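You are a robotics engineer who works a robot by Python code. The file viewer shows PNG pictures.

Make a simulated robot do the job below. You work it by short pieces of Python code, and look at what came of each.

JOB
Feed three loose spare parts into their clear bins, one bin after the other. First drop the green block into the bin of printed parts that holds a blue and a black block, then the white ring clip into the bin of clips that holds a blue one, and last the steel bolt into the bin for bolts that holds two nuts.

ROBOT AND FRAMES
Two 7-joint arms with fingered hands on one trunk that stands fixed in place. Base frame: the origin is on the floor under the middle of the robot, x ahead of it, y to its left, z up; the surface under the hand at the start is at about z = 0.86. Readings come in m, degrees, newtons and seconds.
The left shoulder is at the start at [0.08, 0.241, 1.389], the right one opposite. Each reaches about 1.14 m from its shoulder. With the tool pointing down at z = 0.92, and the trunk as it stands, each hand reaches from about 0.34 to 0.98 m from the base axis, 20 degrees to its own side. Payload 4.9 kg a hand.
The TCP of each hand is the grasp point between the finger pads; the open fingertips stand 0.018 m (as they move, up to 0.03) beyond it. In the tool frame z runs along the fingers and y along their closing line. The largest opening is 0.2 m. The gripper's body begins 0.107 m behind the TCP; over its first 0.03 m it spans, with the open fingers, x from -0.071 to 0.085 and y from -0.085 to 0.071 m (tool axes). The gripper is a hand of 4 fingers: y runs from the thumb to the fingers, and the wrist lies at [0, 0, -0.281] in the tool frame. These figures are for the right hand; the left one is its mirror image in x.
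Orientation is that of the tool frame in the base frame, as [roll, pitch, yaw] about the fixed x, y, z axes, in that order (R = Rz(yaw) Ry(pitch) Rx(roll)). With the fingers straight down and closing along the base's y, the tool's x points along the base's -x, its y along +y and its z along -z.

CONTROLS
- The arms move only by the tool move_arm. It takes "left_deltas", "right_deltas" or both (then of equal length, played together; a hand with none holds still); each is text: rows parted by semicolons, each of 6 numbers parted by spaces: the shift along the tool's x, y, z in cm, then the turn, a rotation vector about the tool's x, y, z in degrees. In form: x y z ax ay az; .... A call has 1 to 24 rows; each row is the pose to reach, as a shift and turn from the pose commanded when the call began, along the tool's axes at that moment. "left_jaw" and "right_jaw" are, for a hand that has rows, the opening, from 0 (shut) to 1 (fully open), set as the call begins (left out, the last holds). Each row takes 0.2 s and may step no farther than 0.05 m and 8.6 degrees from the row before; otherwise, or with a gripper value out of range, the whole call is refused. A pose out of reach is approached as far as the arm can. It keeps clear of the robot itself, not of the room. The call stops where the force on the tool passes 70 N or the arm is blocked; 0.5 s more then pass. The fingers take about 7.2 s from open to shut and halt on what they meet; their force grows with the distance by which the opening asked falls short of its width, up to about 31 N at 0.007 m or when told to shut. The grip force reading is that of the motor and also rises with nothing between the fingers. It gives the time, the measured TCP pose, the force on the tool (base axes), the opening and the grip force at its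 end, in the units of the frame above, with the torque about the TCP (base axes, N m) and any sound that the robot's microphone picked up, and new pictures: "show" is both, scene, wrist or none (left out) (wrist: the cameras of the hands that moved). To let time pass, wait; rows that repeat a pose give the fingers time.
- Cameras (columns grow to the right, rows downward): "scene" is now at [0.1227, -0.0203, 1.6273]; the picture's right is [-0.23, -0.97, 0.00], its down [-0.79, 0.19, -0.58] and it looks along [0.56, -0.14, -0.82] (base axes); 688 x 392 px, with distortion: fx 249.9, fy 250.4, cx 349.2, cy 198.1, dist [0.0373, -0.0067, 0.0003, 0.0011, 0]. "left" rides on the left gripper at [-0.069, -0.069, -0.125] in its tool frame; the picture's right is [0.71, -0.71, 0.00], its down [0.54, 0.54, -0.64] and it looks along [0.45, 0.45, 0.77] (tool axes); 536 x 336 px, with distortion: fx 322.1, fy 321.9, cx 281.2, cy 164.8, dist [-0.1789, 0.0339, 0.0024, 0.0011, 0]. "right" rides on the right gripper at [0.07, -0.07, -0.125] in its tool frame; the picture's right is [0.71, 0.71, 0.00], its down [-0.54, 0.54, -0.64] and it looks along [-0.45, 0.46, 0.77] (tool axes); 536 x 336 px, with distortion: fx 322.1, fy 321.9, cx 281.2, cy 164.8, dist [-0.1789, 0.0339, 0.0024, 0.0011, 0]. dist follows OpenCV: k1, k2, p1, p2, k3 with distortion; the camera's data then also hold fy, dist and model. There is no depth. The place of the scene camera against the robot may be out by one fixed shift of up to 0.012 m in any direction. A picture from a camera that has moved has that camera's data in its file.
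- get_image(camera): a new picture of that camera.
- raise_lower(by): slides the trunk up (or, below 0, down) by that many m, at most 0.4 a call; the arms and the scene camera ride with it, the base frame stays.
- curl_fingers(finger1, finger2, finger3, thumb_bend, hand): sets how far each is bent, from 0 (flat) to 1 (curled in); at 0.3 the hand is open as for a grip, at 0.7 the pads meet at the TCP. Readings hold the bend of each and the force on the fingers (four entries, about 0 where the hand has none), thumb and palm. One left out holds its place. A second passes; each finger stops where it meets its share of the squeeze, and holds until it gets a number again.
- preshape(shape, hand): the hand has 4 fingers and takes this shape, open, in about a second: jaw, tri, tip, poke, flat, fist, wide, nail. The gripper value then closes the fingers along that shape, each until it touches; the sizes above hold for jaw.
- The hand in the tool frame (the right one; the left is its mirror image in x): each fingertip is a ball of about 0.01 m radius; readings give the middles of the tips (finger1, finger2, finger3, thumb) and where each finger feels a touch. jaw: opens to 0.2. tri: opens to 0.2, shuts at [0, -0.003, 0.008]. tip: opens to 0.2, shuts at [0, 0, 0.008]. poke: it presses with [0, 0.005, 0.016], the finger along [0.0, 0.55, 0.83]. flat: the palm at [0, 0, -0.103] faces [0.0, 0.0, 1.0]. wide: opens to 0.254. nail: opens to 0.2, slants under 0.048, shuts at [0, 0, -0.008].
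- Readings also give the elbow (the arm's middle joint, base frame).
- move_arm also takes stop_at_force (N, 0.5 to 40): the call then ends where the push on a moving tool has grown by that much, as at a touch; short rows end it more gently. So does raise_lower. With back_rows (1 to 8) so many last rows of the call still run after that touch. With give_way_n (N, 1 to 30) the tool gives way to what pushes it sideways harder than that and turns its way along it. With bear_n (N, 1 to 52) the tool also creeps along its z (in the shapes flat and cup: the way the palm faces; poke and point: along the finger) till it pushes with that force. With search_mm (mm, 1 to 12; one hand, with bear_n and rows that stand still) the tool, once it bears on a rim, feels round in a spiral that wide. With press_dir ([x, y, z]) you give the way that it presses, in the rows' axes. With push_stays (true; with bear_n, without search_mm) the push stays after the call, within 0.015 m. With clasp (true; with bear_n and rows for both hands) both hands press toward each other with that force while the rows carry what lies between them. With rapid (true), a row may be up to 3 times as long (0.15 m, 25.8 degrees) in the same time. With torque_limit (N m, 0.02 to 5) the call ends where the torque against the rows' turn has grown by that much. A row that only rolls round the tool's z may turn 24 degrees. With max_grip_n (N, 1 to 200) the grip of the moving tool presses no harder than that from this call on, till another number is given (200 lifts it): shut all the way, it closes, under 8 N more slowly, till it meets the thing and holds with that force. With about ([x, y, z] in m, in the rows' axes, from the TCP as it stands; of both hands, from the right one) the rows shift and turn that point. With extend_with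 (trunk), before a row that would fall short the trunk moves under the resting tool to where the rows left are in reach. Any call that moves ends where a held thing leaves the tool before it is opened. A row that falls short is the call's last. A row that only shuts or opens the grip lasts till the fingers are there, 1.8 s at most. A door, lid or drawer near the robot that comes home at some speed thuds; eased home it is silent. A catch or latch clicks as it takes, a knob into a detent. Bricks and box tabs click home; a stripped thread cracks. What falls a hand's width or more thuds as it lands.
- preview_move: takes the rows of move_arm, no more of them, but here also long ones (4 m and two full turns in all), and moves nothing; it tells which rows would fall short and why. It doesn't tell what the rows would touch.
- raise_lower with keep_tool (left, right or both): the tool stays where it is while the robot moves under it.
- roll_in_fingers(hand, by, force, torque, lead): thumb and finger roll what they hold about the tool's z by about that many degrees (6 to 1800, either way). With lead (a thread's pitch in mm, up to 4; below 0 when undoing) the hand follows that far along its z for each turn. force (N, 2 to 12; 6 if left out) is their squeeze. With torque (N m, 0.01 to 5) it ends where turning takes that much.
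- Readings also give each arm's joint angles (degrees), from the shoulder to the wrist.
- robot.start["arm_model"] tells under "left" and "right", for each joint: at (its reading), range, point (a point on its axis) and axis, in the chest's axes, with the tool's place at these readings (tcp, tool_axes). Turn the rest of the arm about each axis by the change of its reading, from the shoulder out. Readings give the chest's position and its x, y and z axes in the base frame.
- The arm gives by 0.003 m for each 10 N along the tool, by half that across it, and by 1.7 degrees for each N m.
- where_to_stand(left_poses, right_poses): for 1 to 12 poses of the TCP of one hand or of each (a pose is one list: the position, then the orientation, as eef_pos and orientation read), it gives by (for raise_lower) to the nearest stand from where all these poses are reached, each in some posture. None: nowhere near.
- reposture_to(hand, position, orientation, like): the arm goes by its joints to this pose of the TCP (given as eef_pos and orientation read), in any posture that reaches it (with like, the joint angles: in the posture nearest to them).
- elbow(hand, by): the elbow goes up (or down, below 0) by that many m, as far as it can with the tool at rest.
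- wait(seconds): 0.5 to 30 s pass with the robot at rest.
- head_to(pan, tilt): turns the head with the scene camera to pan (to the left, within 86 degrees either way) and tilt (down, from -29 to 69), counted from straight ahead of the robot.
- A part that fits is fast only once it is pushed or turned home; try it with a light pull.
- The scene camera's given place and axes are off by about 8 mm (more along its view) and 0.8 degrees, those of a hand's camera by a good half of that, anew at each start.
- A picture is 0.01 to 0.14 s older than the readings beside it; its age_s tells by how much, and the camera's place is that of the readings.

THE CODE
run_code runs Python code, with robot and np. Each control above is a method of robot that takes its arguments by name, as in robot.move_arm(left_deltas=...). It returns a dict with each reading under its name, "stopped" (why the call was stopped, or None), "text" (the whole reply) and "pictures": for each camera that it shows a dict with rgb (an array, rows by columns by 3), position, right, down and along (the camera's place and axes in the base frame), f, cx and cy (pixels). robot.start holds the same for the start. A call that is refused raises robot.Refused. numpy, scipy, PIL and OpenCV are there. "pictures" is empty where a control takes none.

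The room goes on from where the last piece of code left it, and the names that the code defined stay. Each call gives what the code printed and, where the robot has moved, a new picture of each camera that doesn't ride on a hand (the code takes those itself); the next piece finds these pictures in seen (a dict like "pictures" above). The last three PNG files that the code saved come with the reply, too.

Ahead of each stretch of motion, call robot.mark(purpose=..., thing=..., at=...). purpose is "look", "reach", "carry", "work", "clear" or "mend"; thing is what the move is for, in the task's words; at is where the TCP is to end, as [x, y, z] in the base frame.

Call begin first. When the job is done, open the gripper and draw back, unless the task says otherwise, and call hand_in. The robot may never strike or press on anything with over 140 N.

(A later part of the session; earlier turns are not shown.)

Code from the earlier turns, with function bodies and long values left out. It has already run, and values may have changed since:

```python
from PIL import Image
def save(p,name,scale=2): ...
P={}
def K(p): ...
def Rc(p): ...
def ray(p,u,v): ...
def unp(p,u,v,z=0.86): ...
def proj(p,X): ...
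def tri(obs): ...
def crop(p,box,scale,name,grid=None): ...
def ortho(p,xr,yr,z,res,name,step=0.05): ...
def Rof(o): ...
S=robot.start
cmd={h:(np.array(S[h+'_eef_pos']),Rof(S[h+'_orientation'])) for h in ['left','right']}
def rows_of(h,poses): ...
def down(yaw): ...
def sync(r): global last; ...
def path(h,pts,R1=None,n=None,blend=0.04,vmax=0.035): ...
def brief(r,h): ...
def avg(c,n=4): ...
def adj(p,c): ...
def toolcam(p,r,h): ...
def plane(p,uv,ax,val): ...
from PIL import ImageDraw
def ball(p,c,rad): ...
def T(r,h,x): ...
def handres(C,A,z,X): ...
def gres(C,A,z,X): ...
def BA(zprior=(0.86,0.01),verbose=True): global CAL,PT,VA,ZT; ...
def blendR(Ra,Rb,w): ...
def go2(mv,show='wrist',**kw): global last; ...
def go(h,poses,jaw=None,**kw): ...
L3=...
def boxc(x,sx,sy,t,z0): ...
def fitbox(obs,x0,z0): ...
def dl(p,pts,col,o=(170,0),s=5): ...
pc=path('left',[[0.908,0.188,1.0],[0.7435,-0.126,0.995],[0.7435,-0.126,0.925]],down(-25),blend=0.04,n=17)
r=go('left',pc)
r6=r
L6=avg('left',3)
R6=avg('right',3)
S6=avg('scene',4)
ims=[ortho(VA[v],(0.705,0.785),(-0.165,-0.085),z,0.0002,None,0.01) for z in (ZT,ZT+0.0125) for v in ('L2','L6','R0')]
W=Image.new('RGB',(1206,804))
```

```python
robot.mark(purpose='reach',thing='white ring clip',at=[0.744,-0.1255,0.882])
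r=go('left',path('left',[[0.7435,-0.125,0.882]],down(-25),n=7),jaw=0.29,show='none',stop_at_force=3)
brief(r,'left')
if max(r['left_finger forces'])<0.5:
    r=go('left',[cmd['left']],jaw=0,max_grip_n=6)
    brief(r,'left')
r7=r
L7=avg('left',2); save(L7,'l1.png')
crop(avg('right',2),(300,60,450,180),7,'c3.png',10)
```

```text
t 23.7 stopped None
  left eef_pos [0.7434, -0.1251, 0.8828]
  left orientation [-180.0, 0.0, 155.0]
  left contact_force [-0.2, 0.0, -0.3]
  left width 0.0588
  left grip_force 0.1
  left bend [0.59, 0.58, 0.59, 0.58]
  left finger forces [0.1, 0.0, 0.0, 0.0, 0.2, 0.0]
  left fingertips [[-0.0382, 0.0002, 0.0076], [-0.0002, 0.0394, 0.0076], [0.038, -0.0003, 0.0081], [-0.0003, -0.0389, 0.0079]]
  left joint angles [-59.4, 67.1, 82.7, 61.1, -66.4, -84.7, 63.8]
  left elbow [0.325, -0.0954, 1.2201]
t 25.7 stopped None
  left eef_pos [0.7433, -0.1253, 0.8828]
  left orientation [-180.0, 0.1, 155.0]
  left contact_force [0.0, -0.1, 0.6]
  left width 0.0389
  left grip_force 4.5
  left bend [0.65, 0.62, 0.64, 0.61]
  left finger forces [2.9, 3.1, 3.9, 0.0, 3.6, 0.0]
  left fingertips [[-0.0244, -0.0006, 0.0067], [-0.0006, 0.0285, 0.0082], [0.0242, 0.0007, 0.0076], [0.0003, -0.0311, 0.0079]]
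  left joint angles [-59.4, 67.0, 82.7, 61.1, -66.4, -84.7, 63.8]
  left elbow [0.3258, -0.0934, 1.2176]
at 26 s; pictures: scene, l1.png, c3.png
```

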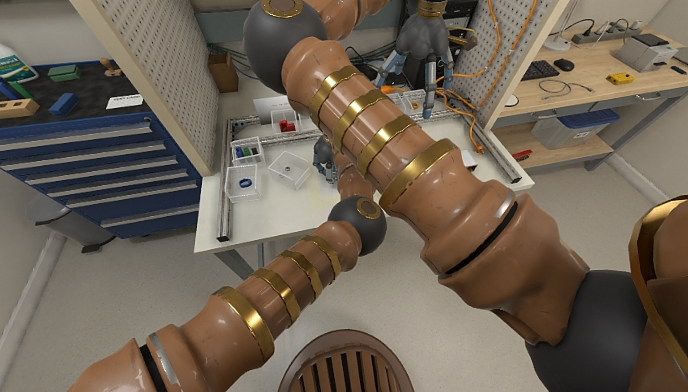

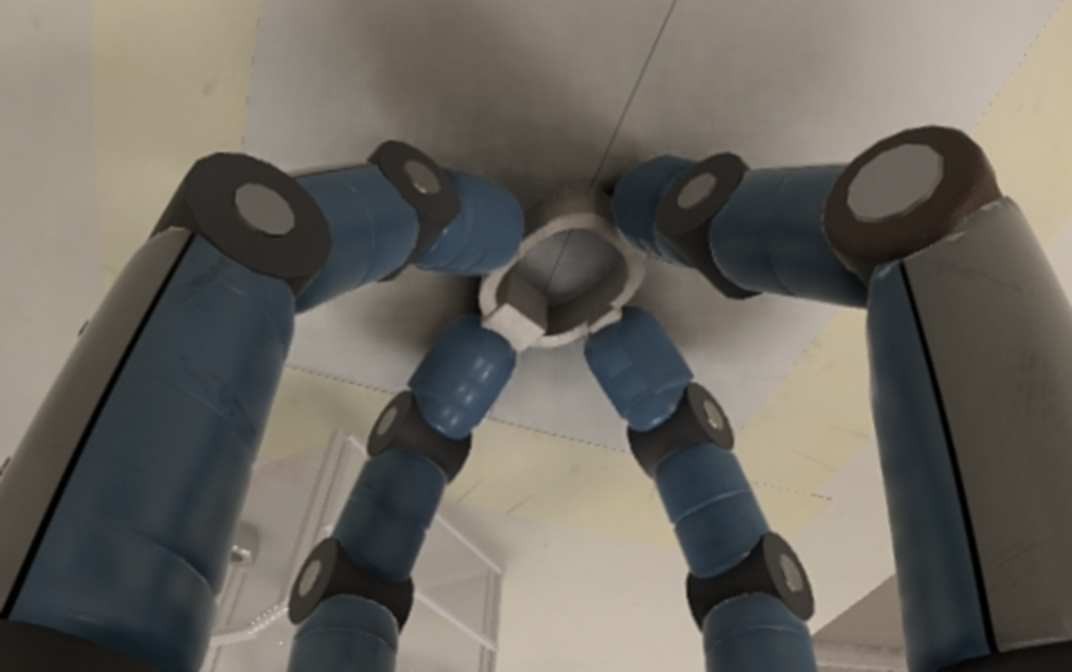

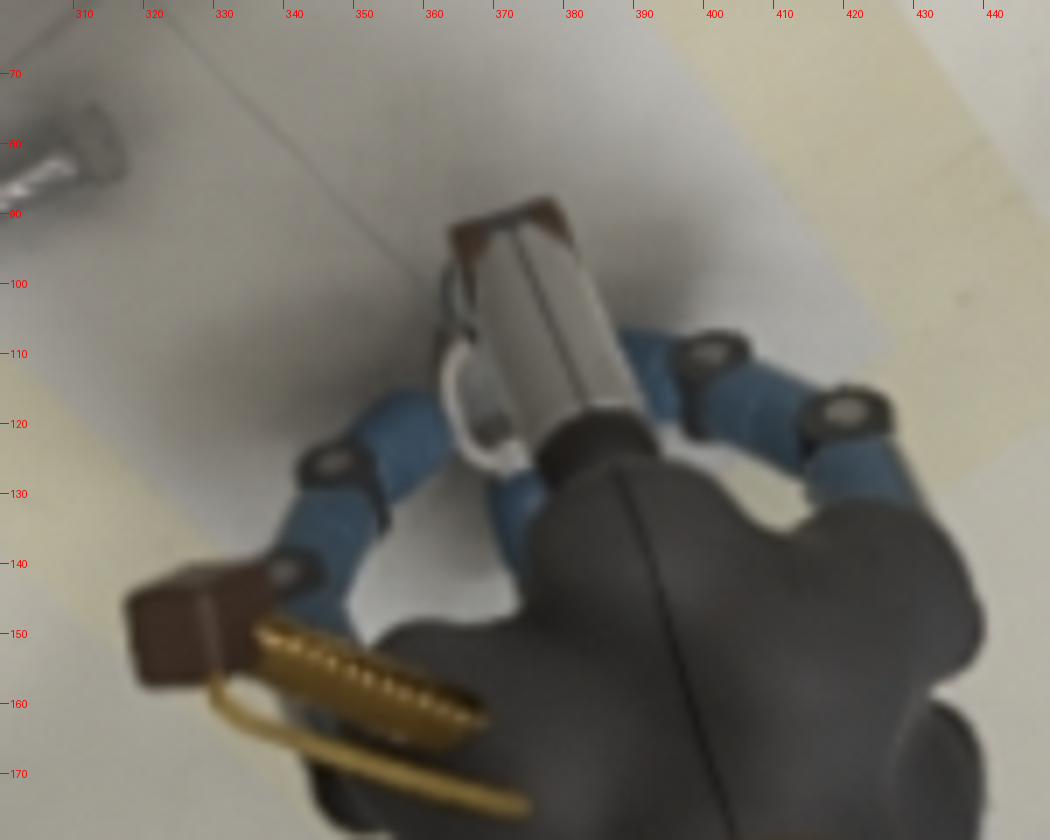

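```python
def binpts(back_r,back_l,front_r,front_l,top=0.9325,lip=0.897):
    # wall centre lines, sampled
    Q=[]
    for a,b,h in ((back_r,back_l,top),(back_r,front_r,top),(back_l,front_l,top),(front_r,front_l,lip)):
        for t in np.linspace(0,1,50):
            for z in np.arange(h,0.864,-0.003): Q.append([*(np.array(a)*(1-t)+np.array(b)*t),z])
    return np.array(Q)
BC=binpts((0.8116,0.1512),(0.8184,0.2498),(0.708,0.158),(0.715,0.2565))
BN=binpts((0.8592,0.0428),(0.7855,0.1092),(0.787,-0.0365),(0.715,0.0278))
from scipy.spatial import cKDTree
def fing(rho,dirxy,rad=0.0105):
    J=np.array([[rho,0.008],[rho+0.022,-0.0115],[rho+0.040,-0.049],[0.06,-0.11]])
    return [(np.array([dirxy[0]*q[0],dirxy[1]*q[0],q[1]]),rad) for a,b in zip(J,J[1:]) for q in np.linspace(a,b,10)]
def clear(B,p,R,F):
    t=cKDTree(B); return min(t.query(np.array(p)+R.apply(x))[0]-rd-0.0015 for x,rd in F)
F=fing(0.035,(1,0))+fing(0.035,(-1,0))+fing(0.035,(0,1))+fing(0.035,(0,-1),0.012)
for yw in (-25,-40,-49):
    print(yw,[round(clear(BC,[0.744,0.2055,z],down(yw),F),4) for z in (0.925,0.93,0.935,0.94,0.945)])
pc=path('left',[[0.7434,-0.1252,0.985],[0.744,0.2058,0.985],[0.744,0.2058,0.936]],down(-49),blend=0.04,n=22)
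print(np.array([p for p,_ in pc]))
print(robot.preview_move(left_deltas=rows_of('left',pc))['text'])
```

```text
-25 [-0.012, -0.0092, -0.0056, -0.002, 0.0016]
-40 [-0.0079, -0.0045, -0.0012, 0.0021, 0.0055]
-49 [-0.0022, 0.0007, 0.0033, 0.006, 0.009]
[[ 0.7434 -0.1251  0.8852]
 [ 0.7434 -0.1251  0.8931]
 [ 0.7434 -0.1251  0.9056]
 [ 0.7434 -0.1252  0.9222]
 [ 0.7434 -0.1252  0.9424]
 [ 0.7434 -0.1216  0.9652]
 [ 0.7434 -0.1032  0.9823]
 [ 0.7435 -0.0756  0.985 ]
 [ 0.7435 -0.0462  0.985 ]
 [ 0.7436 -0.0157  0.985 ]
 [ 0.7437  0.0153  0.985 ]
 [ 0.7437  0.0463  0.985 ]
 [ 0.7438  0.0768  0.985 ]
 [ 0.7438  0.1062  0.985 ]
 [ 0.7439  0.1341  0.985 ]
 [ 0.7439  0.16    0.985 ]
 [ 0.744   0.1832  0.9835]
 [ 0.744   0.2009  0.9746]
 [ 0.744   0.2058  0.9591]
 [ 0.744   0.2058  0.9466]
 [ 0.744   0.2058  0.9387]
 [ 0.744   0.2058  0.936 ]]
every row is in reach
left fingertips at the last pose, as now bent (base frame): [[0.759, 0.187, 0.928], [0.766, 0.224, 0.927], [0.728, 0.223, 0.926], [0.72, 0.185, 0.927]]
at 26 s; pictures: scene
```

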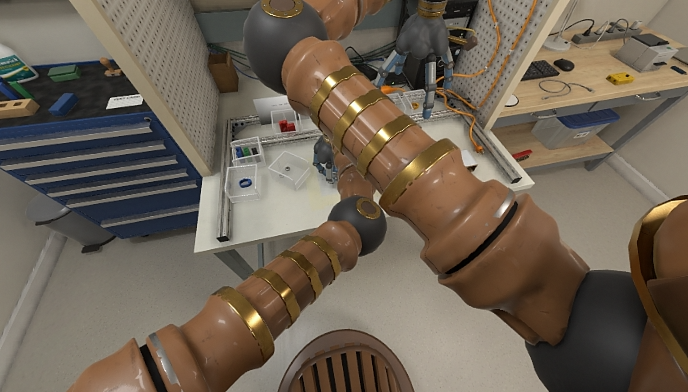

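```python
robot.mark(purpose='carry',thing='white ring clip',at=[0.744,0.2058,0.935])
pc=path('left',[[0.7434,-0.1252,0.985],[0.744,0.2058,0.985],[0.744,0.2058,0.935]],down(-49),blend=0.04,n=20)
r=go('left',pc)
brief(r,'left'); r8=r
L8=avg('left',2); VA['L8']=adj(L8,CAL['left']); p=VA['L8']
im=crop(L8,(0,0,536,336),2,'l1.png'); d=ImageDraw.Draw(im)
for q in proj(p,BC[BC[:,2]>0.932]): d.ellipse([2*q[0],2*q[1],2*q[0]+2,2*q[1]+2],fill='red')
im.save('l1.png')
crop(avg('right',2),(350,150,520,336),5,'c3.png',10)
```

```text
t 26.9 stopped stopped in row 5 (left hand): the held thing left the tool; the commanded pose is now the measured one
  left eef_pos [0.7409, -0.1266, 0.9361]
  left orientation [180.0, 0.3, 152.2]
  left contact_force [0.7, -0.8, -0.6]
  left width 0.0291
  left grip_force 0.1
  left bend [0.66, 0.64, 0.67, 0.63]
  left finger forces [0.0, 0.0, 0.1, 0.1, 0.0, 0.0]
  left fingertips [[-0.0203, -0.0001, 0.0083], [0.0001, 0.0247, 0.0077], [0.0187, 0.0004, 0.008], [-0.0007, -0.0267, 0.008]]
  left joint angles [-61.1, 70.2, 81.6, 65.7, -68.3, -88.6, 58.9]
  left elbow [0.3208, -0.1085, 1.2419]
at 28 s; pictures: scene, l1.png, c3.png
```

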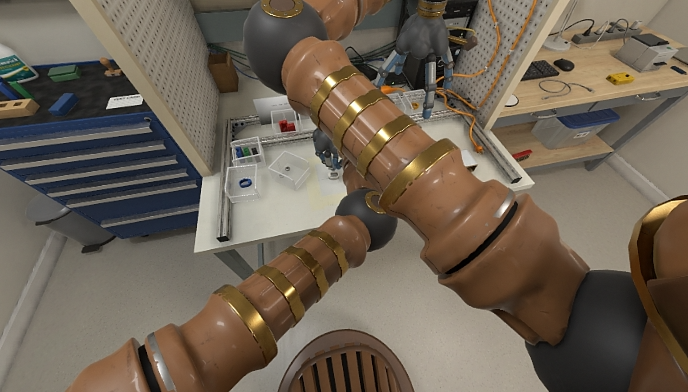

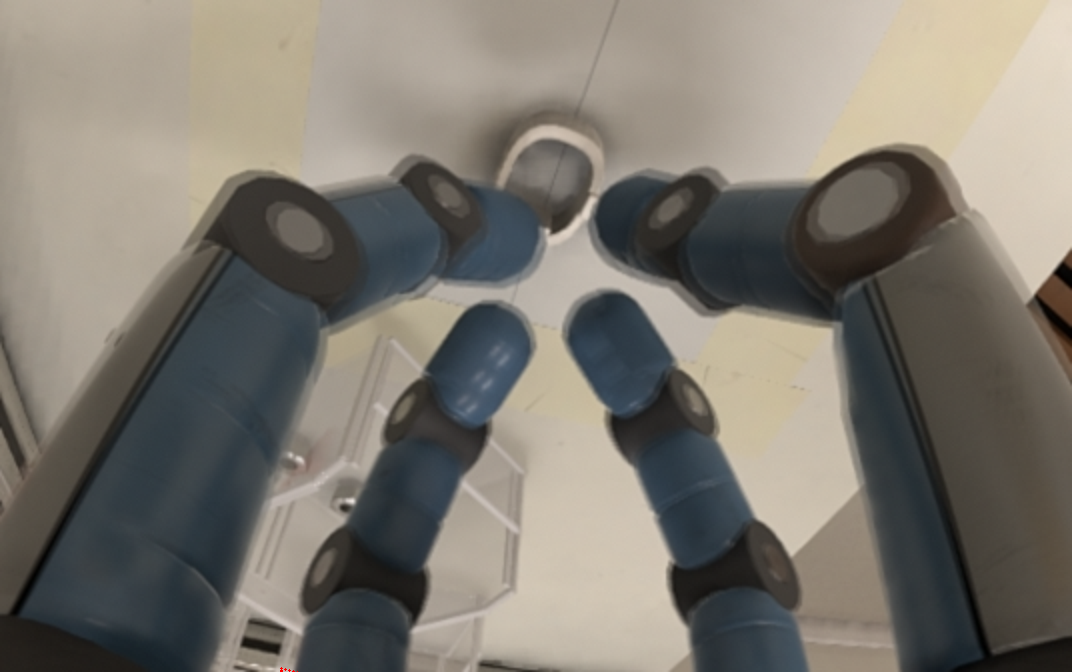

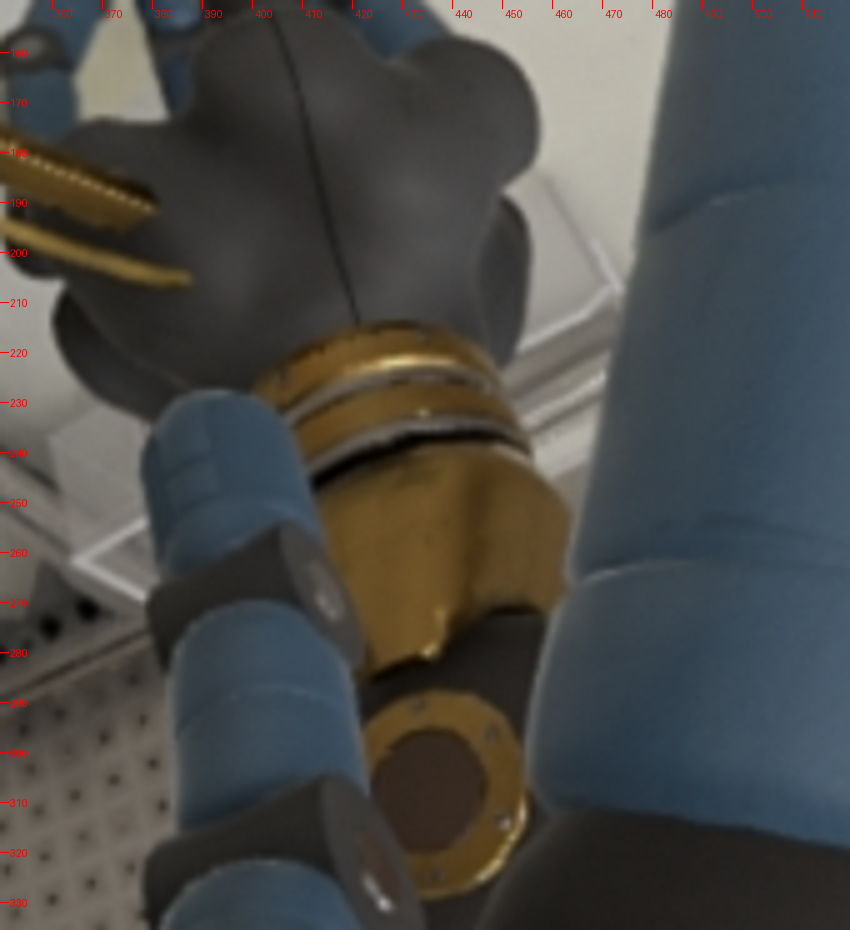

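```python
VA['L7']=adj(L7,CAL['left'])
crop(L7,(225,80,340,190),9,'c1.png',10)
L8=robot.get_image(camera='left')['pictures']['left']; VA['L8']=adj(L8,CAL['left'])
L8a=r8['pictures']['left']; VA['L8a']=adj(L8a,CAL['left'])
crop(L8a,(225,40,340,150),9,'c2.png',10)
ims=[ortho(VA[v],(0.66,0.88),(-0.19,-0.03),ZT,0.0004,None,0.02) for v in ('L2','L3','L6','L7','L8a','R0')]
W=Image.new('RGB',(1206,1104))
for i,im in enumerate(ims): W.paste(im,(402*(i%3),552*(i//3)))
W.save('o1.png')
```

```text
at 28 s; pictures: c1.png, c2.png, o1.png
```

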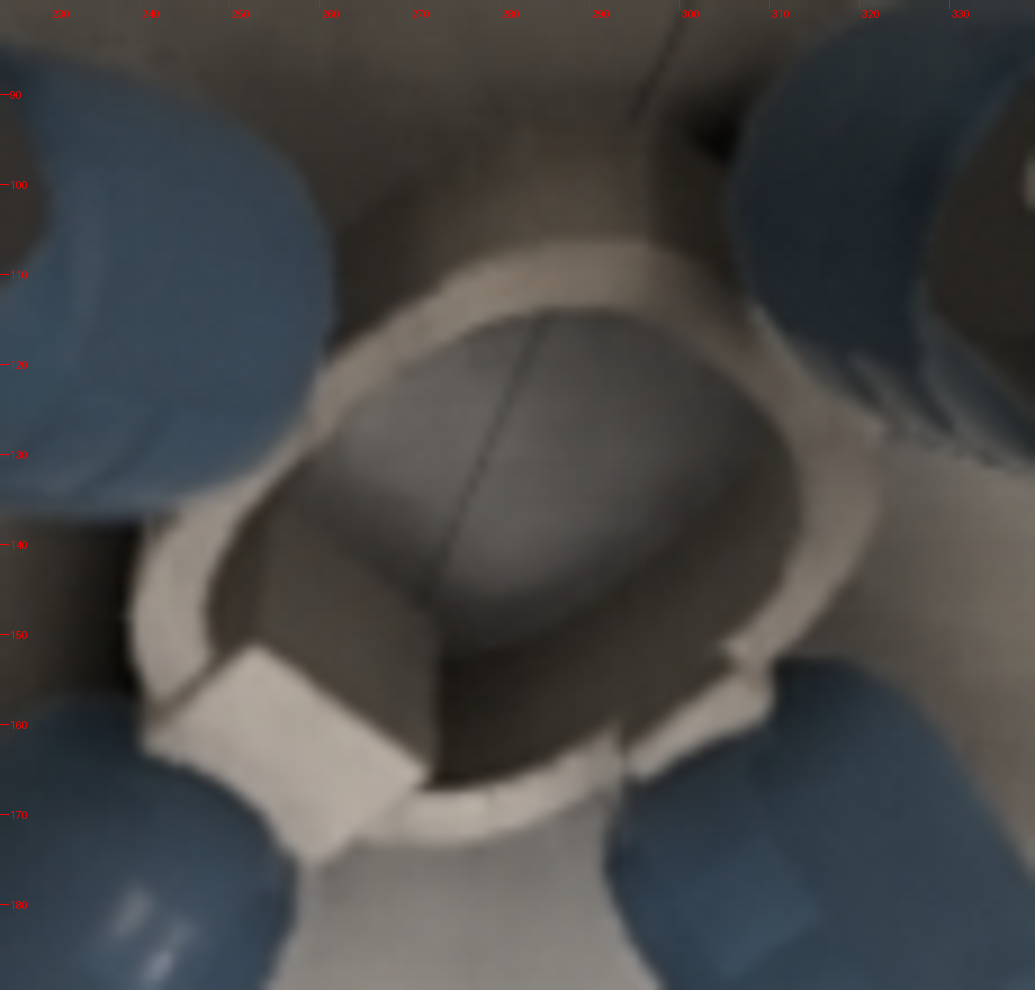

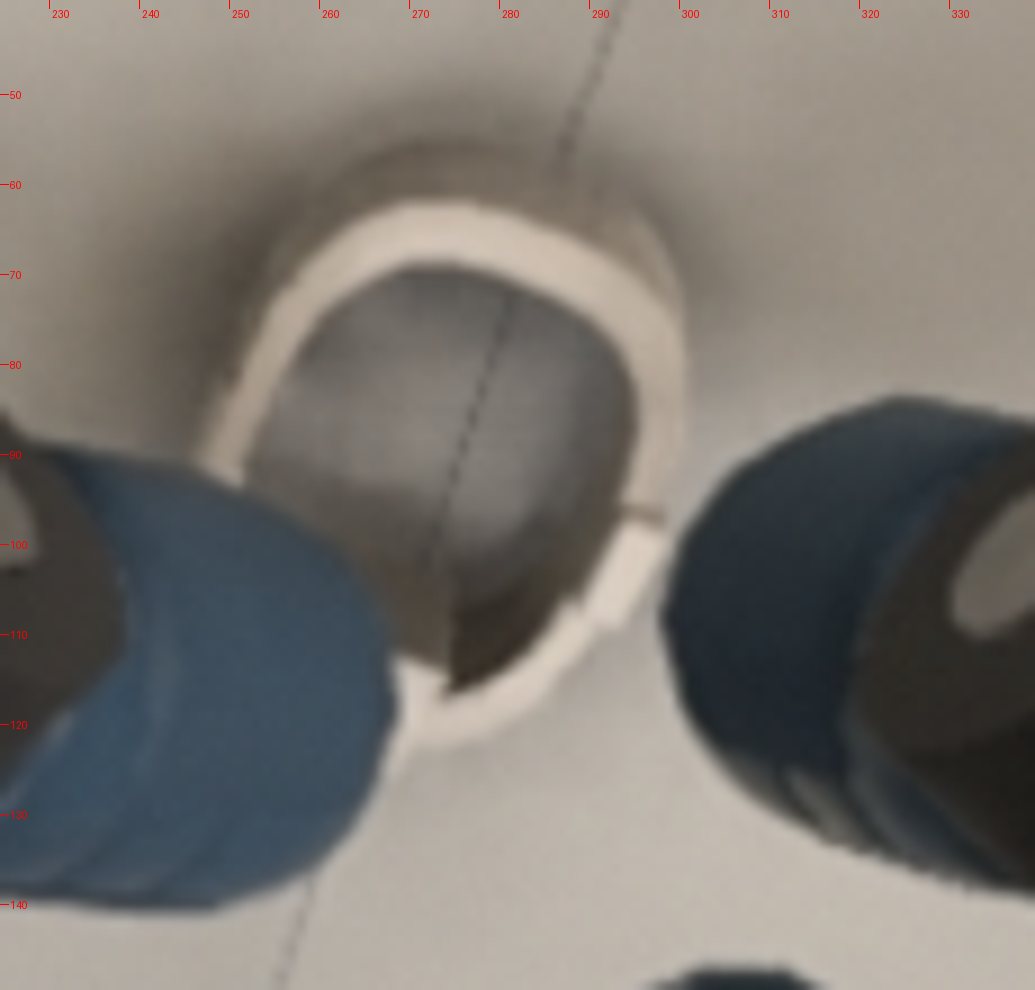

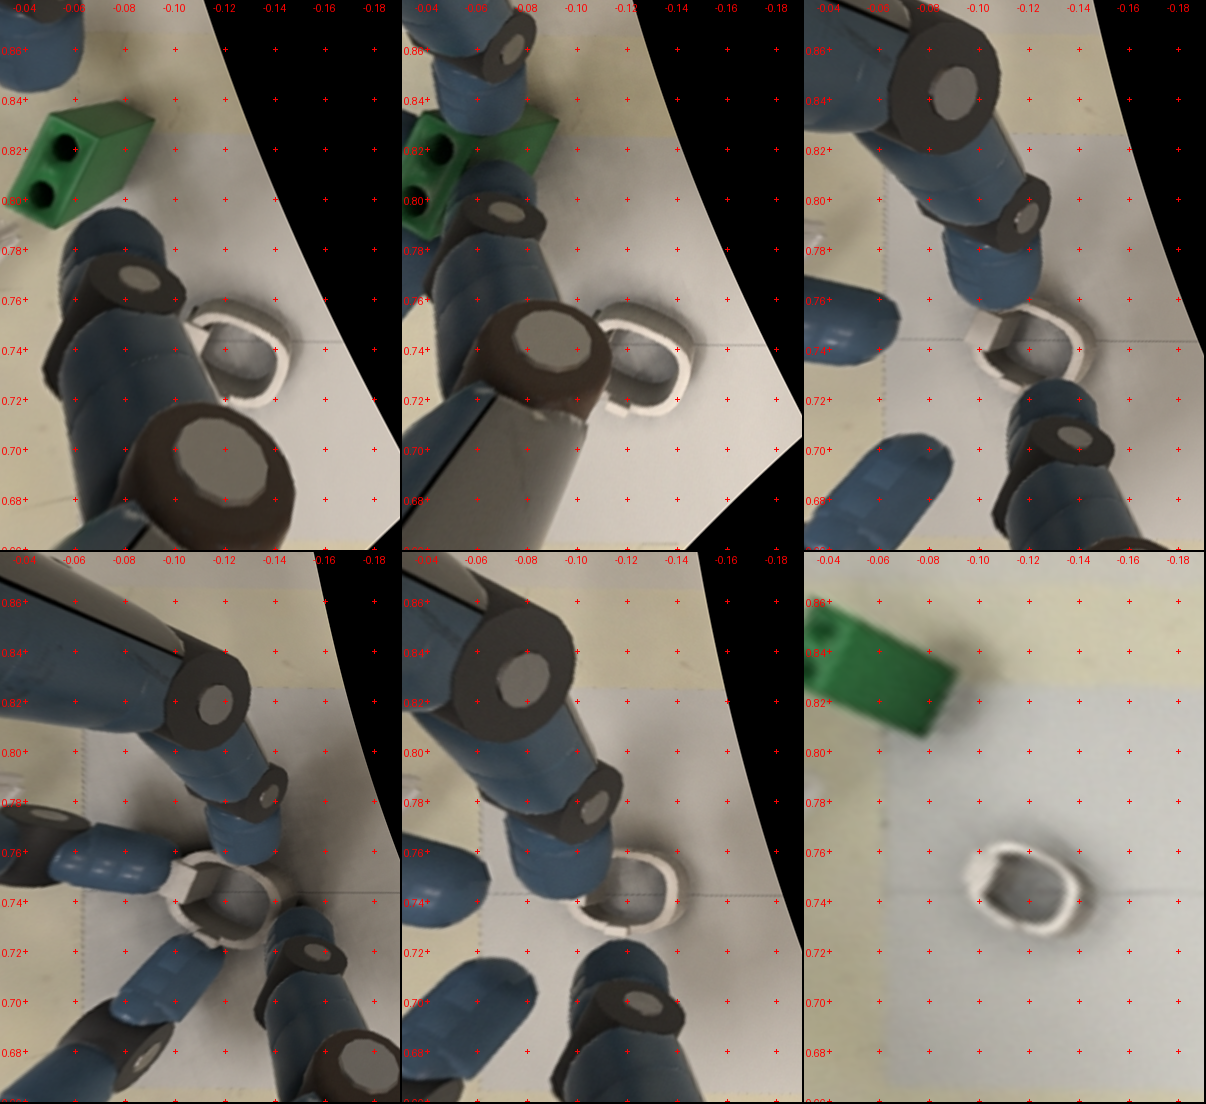

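```python
t0=toolcam(P['left'],S,'left')
im=crop(P['left'],(100,210,460,336),4,'c1.png',10); d=ImageDraw.Draw(im)
for t,col in ((adj(t0,CAL['left']),'lime'),(t0,'red')):
    for c in S['left_fingertips'][1:3]: d.line([tuple((q-[100,210]+.5)*4) for q in ball(t,c,0.01)],fill=col)
im.save('c1.png')
im=crop(L7,(180,60,380,240),6,'c2.png',10); d=ImageDraw.Draw(im)
for t,col in ((adj(t0,CAL['left']),'lime'),(t0,'red')):
    for c in r7['left_fingertips']: d.line([tuple((q-[180,60]+.5)*6) for q in ball(t,c,0.01)],fill=col)
im.save('c2.png')
for a,b in [((258,112.5),(253,151.3)),((273.5,125),(272,165.3)),((262.5,134.5),(260,176)),((290.3,121.5),(292.7,160))]:
    print(tri([(VA['L6'],*a),(VA['L7'],*b)]))
print(tri([(VA['L6'],258,112.5),(VA['L2'],400,66.5)]))
print(tri([(VA['L6'],290.3,121.5),(VA['L3'],443,104)]))
def hgt(p,bot,top):
    b=unp(p,*bot,ZT); o=p['position']; dd=ray(p,*top); t=np.linalg.norm((b-o)[:2])/np.linalg.norm(dd[:2]); return o[2]+t*dd[2]-ZT
print(hgt(VA['L6'],(286,65.5),(286.5,73.3)),hgt(VA['L8a'],(273,55.3),(273,61.8)),hgt(VA['L7'],(280,152),(280,166.5)))
ortho(VA['L8a'],(0.705,0.785),(-0.165,-0.085),ZT+0.011,0.0001,'o1.png',0.01)
```

```text
(array([ 0.7527, -0.1104,  0.8662]), [array([-0.1, -0. ]), array([0.1, 0. ])])
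(array([ 0.7403, -0.1055,  0.8671]), [array([0., 0.]), array([0., 0.])])
(array([ 0.7446, -0.0966,  0.8682]), [array([0.4, 0. ]), array([-0.5, -0. ])])
(array([ 0.7295, -0.1088,  0.8618]), [array([ 0.3, -0. ]), array([-0.3,  0. ])])
(array([ 0.7538, -0.1164,  0.877 ]), [array([0.2, 0.5]), array([-0.1, -0.4])])
(array([ 0.7337, -0.118 ,  0.8786]), [array([0.1, 0.7]), array([-0.1, -0.7])])
0.01134909050461852 0.010873654919361764 0.01215771302004498
at 28 s; pictures: c1.png, c2.png, o1.png
```

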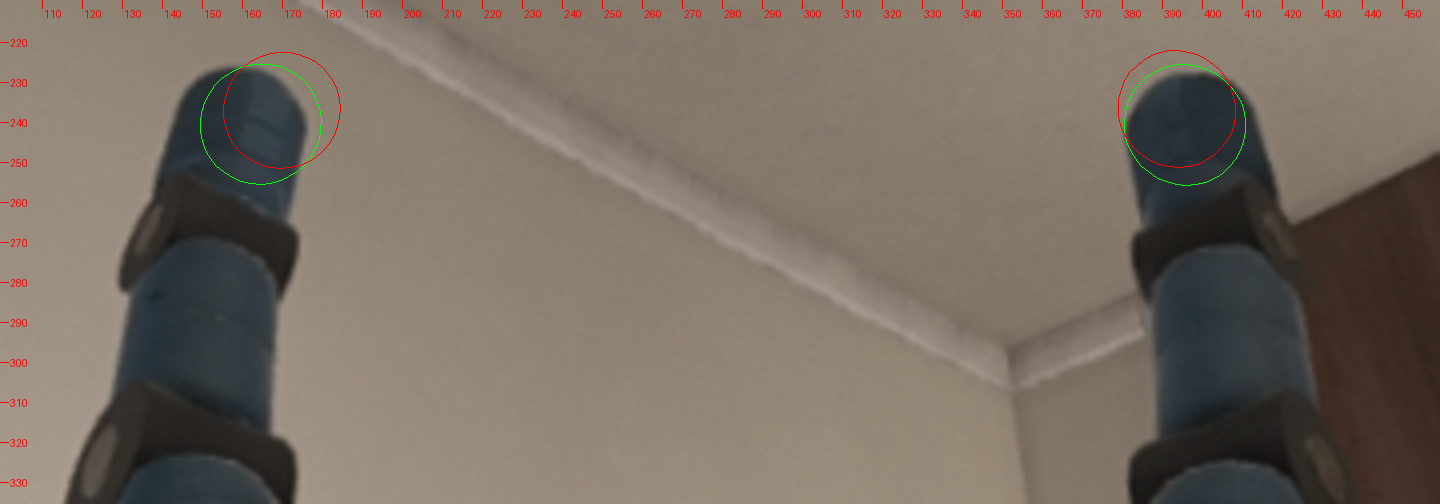

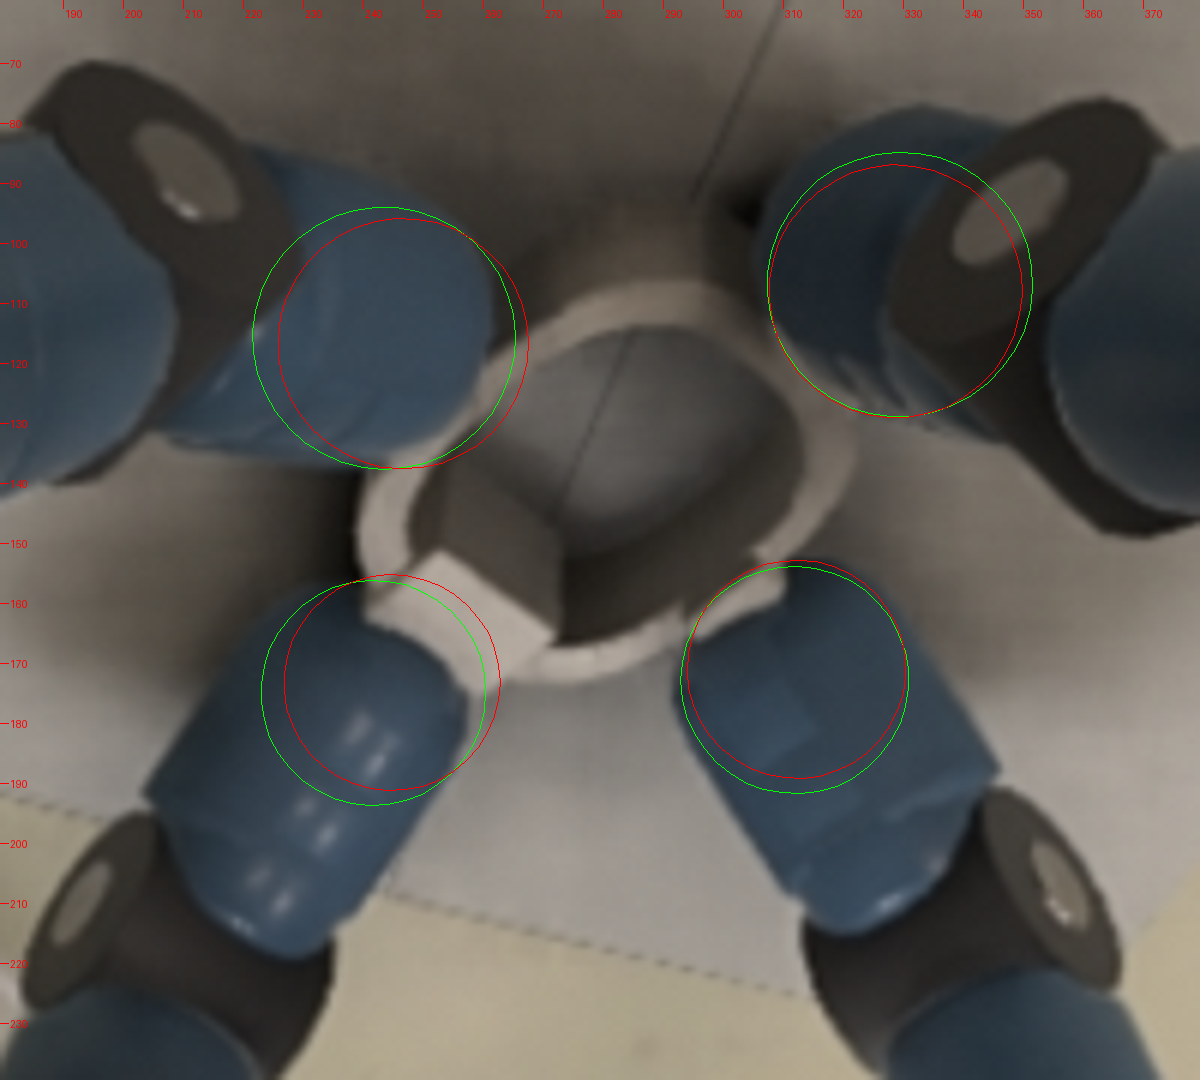

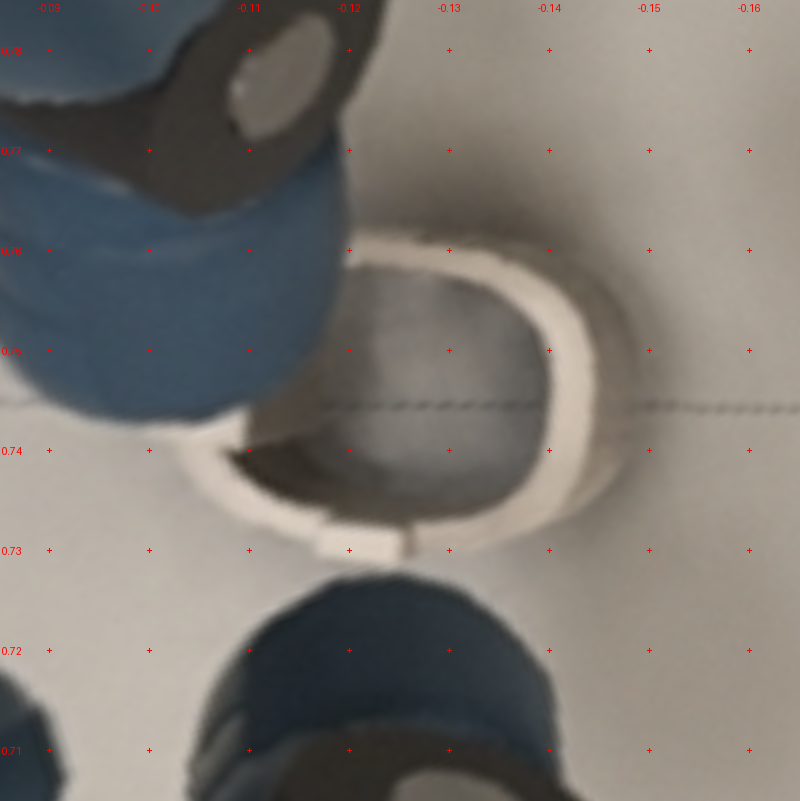

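```python
robot.mark(purpose='mend',thing='white ring clip',at=[0.745,-0.123,0.88])
r=go('left',path('left',[[0.745,-0.123,0.962]],down(-50),n=5),jaw=0.3,show='none',max_grip_n=200)
r=robot.preshape(shape='nail',hand='left')
print(r['text'])
save(robot.get_image(camera='left')['pictures']['left'],'l1.png'); save(robot.get_image(camera='right')['pictures']['right'],'r1.png')
```

```text
time: 30.1
left_eef_pos: [0.7458, -0.1232, 0.9613]
left_orientation: [179.9, -0.1, 130.0]
left_contact_force: [0.4, -0.3, -0.2]
left_moment: [0.0, 0.02, 0.01]
left_width: 0.1911
left_grip_force: 0.2
left_shape: nail
left_bend: [0.0, 0.3, 0.0, 0.32]
left_finger forces: [0.0, 0.0, 0.1, 0.1, 0.0, 0.0]
left_fingertips: [[-0.1423, -0.0003, -0.0107], [0.0003, 0.1093, 0.0087], [0.1431, -0.0005, -0.0101], [0.0, -0.1082, 0.0091]]
left_joint angles: [-60.3, 70.0, 77.7, 66.2, -66.9, -92.3, 36.8]
left_elbow: [0.3228, -0.1073, 1.2444]
right_eef_pos: [0.7286, -0.3616, 1.2104]
right_orientation: [179.9, -0.1, 179.9]
right_contact_force: [-0.8, -0.9, -0.8]
right_moment: [0.0, 0.01, 0.01]
right_width: 0.1998
right_grip_force: 0.1
right_shape: jaw
right_bend: [0.3, 0.3, 0.3, 0.3]
right_finger forces: [0.0, 0.0, 0.1, 0.0, 0.0, 0.0]
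right_fingertips: [[0.1094, 0.0005, 0.0084], [0.0001, 0.1087, 0.0079], [-0.1089, -0.0002, 0.008], [-0.0001, -0.1111, 0.0078]]
right_joint angles: [-33.6, 99.2, 86.3, 91.2, 80.9, 93.4, 31.9]
right_elbow: [0.4704, -0.0308, 1.4625]
trunk travel left (down, up): [-0.407, 0.433]
chest position: [0.0085, -0.0036, 1.3889]
chest axes: [[1.0, 0.0, -0.0053], [0.0, 1.0, 0.0015], [0.0053, -0.0015, 1.0]]
head pan, tilt: [-13.4, 54.3]
at 30 s; pictures: scene, l1.png, r1.png
```

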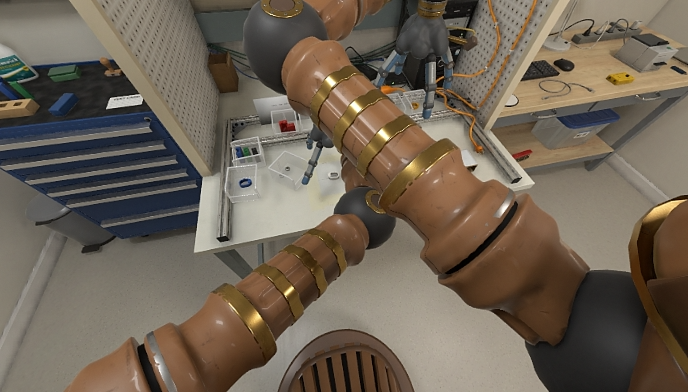

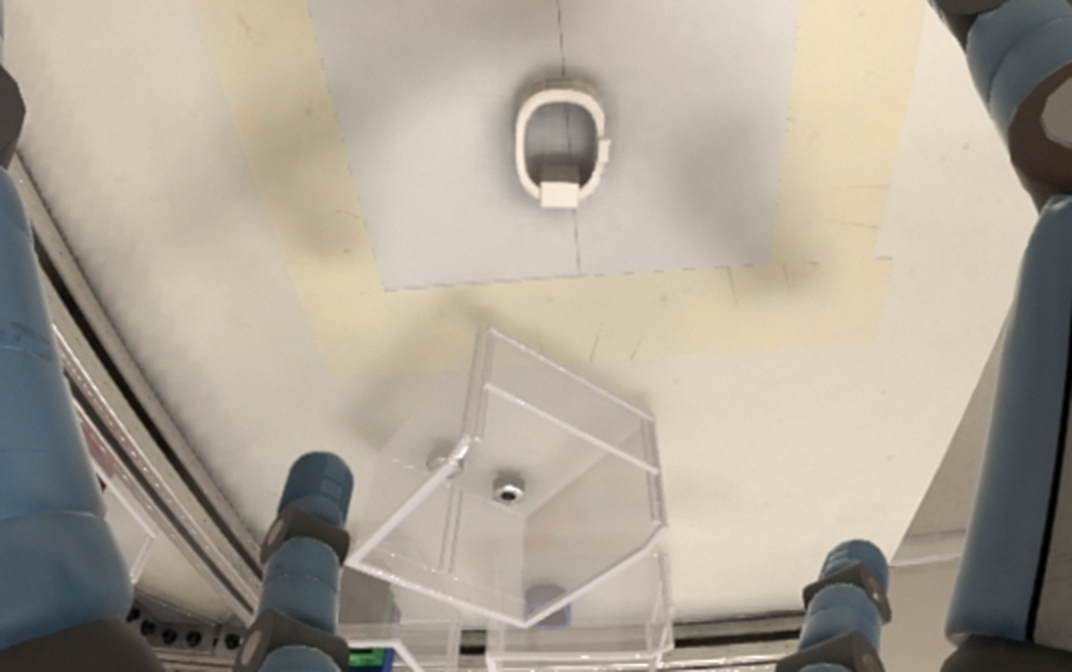

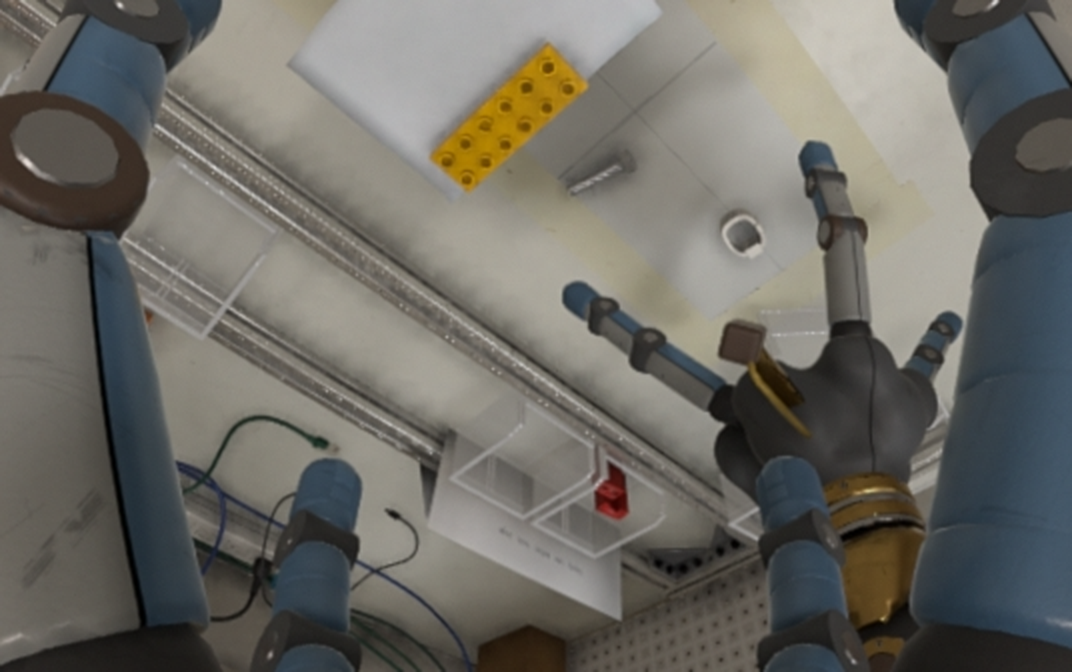

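```python
L9=avg('left',2); VA['L9']=adj(L9,CAL['left']); p=VA['L9']
print('clip',[unp(p,*uv,ZT+0.011) for uv in [(257.5,71),(302,66),(280,43.5),(279.5,103.5)]])
print('bin',[unp(p,*uv,z) for uv,z in [((244.5,163.5),ZT),((327.5,209),ZT),((328.5,235),0.897)]])
cc=np.array([0.7458,-0.1228])
Fs=[(np.array([s_*q[0],0,q[1]]),0.011) for s_ in (1,-1) for q in np.linspace([0.143,-0.0105],[0.056,-0.115],20)]
for yw in (-68,-71,-74,-90): print(yw,[round(clear(BN,[*cc,z],down(yw),Fs),4) for z in (0.87,0.88,0.9,0.92)])
robot.mark(purpose='mend',thing='white ring clip',at=[*cc,0.88])
r=go('left',path('left',[[*cc,0.897]],down(-71),n=16),jaw=0.23)
brief(r,'left'); r10=r
L10=avg('left',2); VA['L10']=adj(L10,CAL['left']); save(L10,'l1.png')
crop(avg('right',2),(270,50,500,260),5,'c3.png',10)
ortho(VA['L10'],(0.705,0.785),(-0.165,-0.085),ZT+0.011,0.0001,'o1.png',0.01)
```

```text
clip [array([ 0.7602, -0.1293,  0.8748]), array([ 0.7298, -0.1303,  0.8748]), array([ 0.7433, -0.1472,  0.8748]), array([ 0.7474, -0.1027,  0.8748])]
bin [array([ 0.7838, -0.0398,  0.8638]), array([0.7105, 0.0259, 0.8638]), array([0.7131, 0.0248, 0.897 ])]
-68 [0.0165, 0.0165, 0.0165, 0.0165]
-71 [0.0095, 0.0095, 0.0095, 0.0095]
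-74 [0.0031, 0.0031, 0.0032, 0.0032]
-90 [-0.0079, -0.0033, 0.0076, 0.0158]
t 33.8 stopped None
  left eef_pos [0.7468, -0.1215, 0.899]
  left orientation [179.9, -0.1, 109.2]
  left contact_force [0.2, -0.6, 0.1]
  left width 0.0475
  left grip_force 0.1
  left bend [0.0, 0.66, 0.0, 0.55]
  left finger forces [0.1, 0.0, 0.1, 0.0, 0.0, 0.1]
  left fingertips [[-0.1435, 0.0, -0.0122], [-0.0006, 0.0331, -0.008], [0.1455, -0.0005, -0.0131], [0.0, -0.0329, -0.0083]]
  left joint angles [-58.8, 65.4, 77.5, 61.9, -62.7, -88.4, 18.6]
  left elbow [0.3284, -0.0891, 1.2114]
at 34 s; pictures: scene, l1.png, c3.png, o1.png
```

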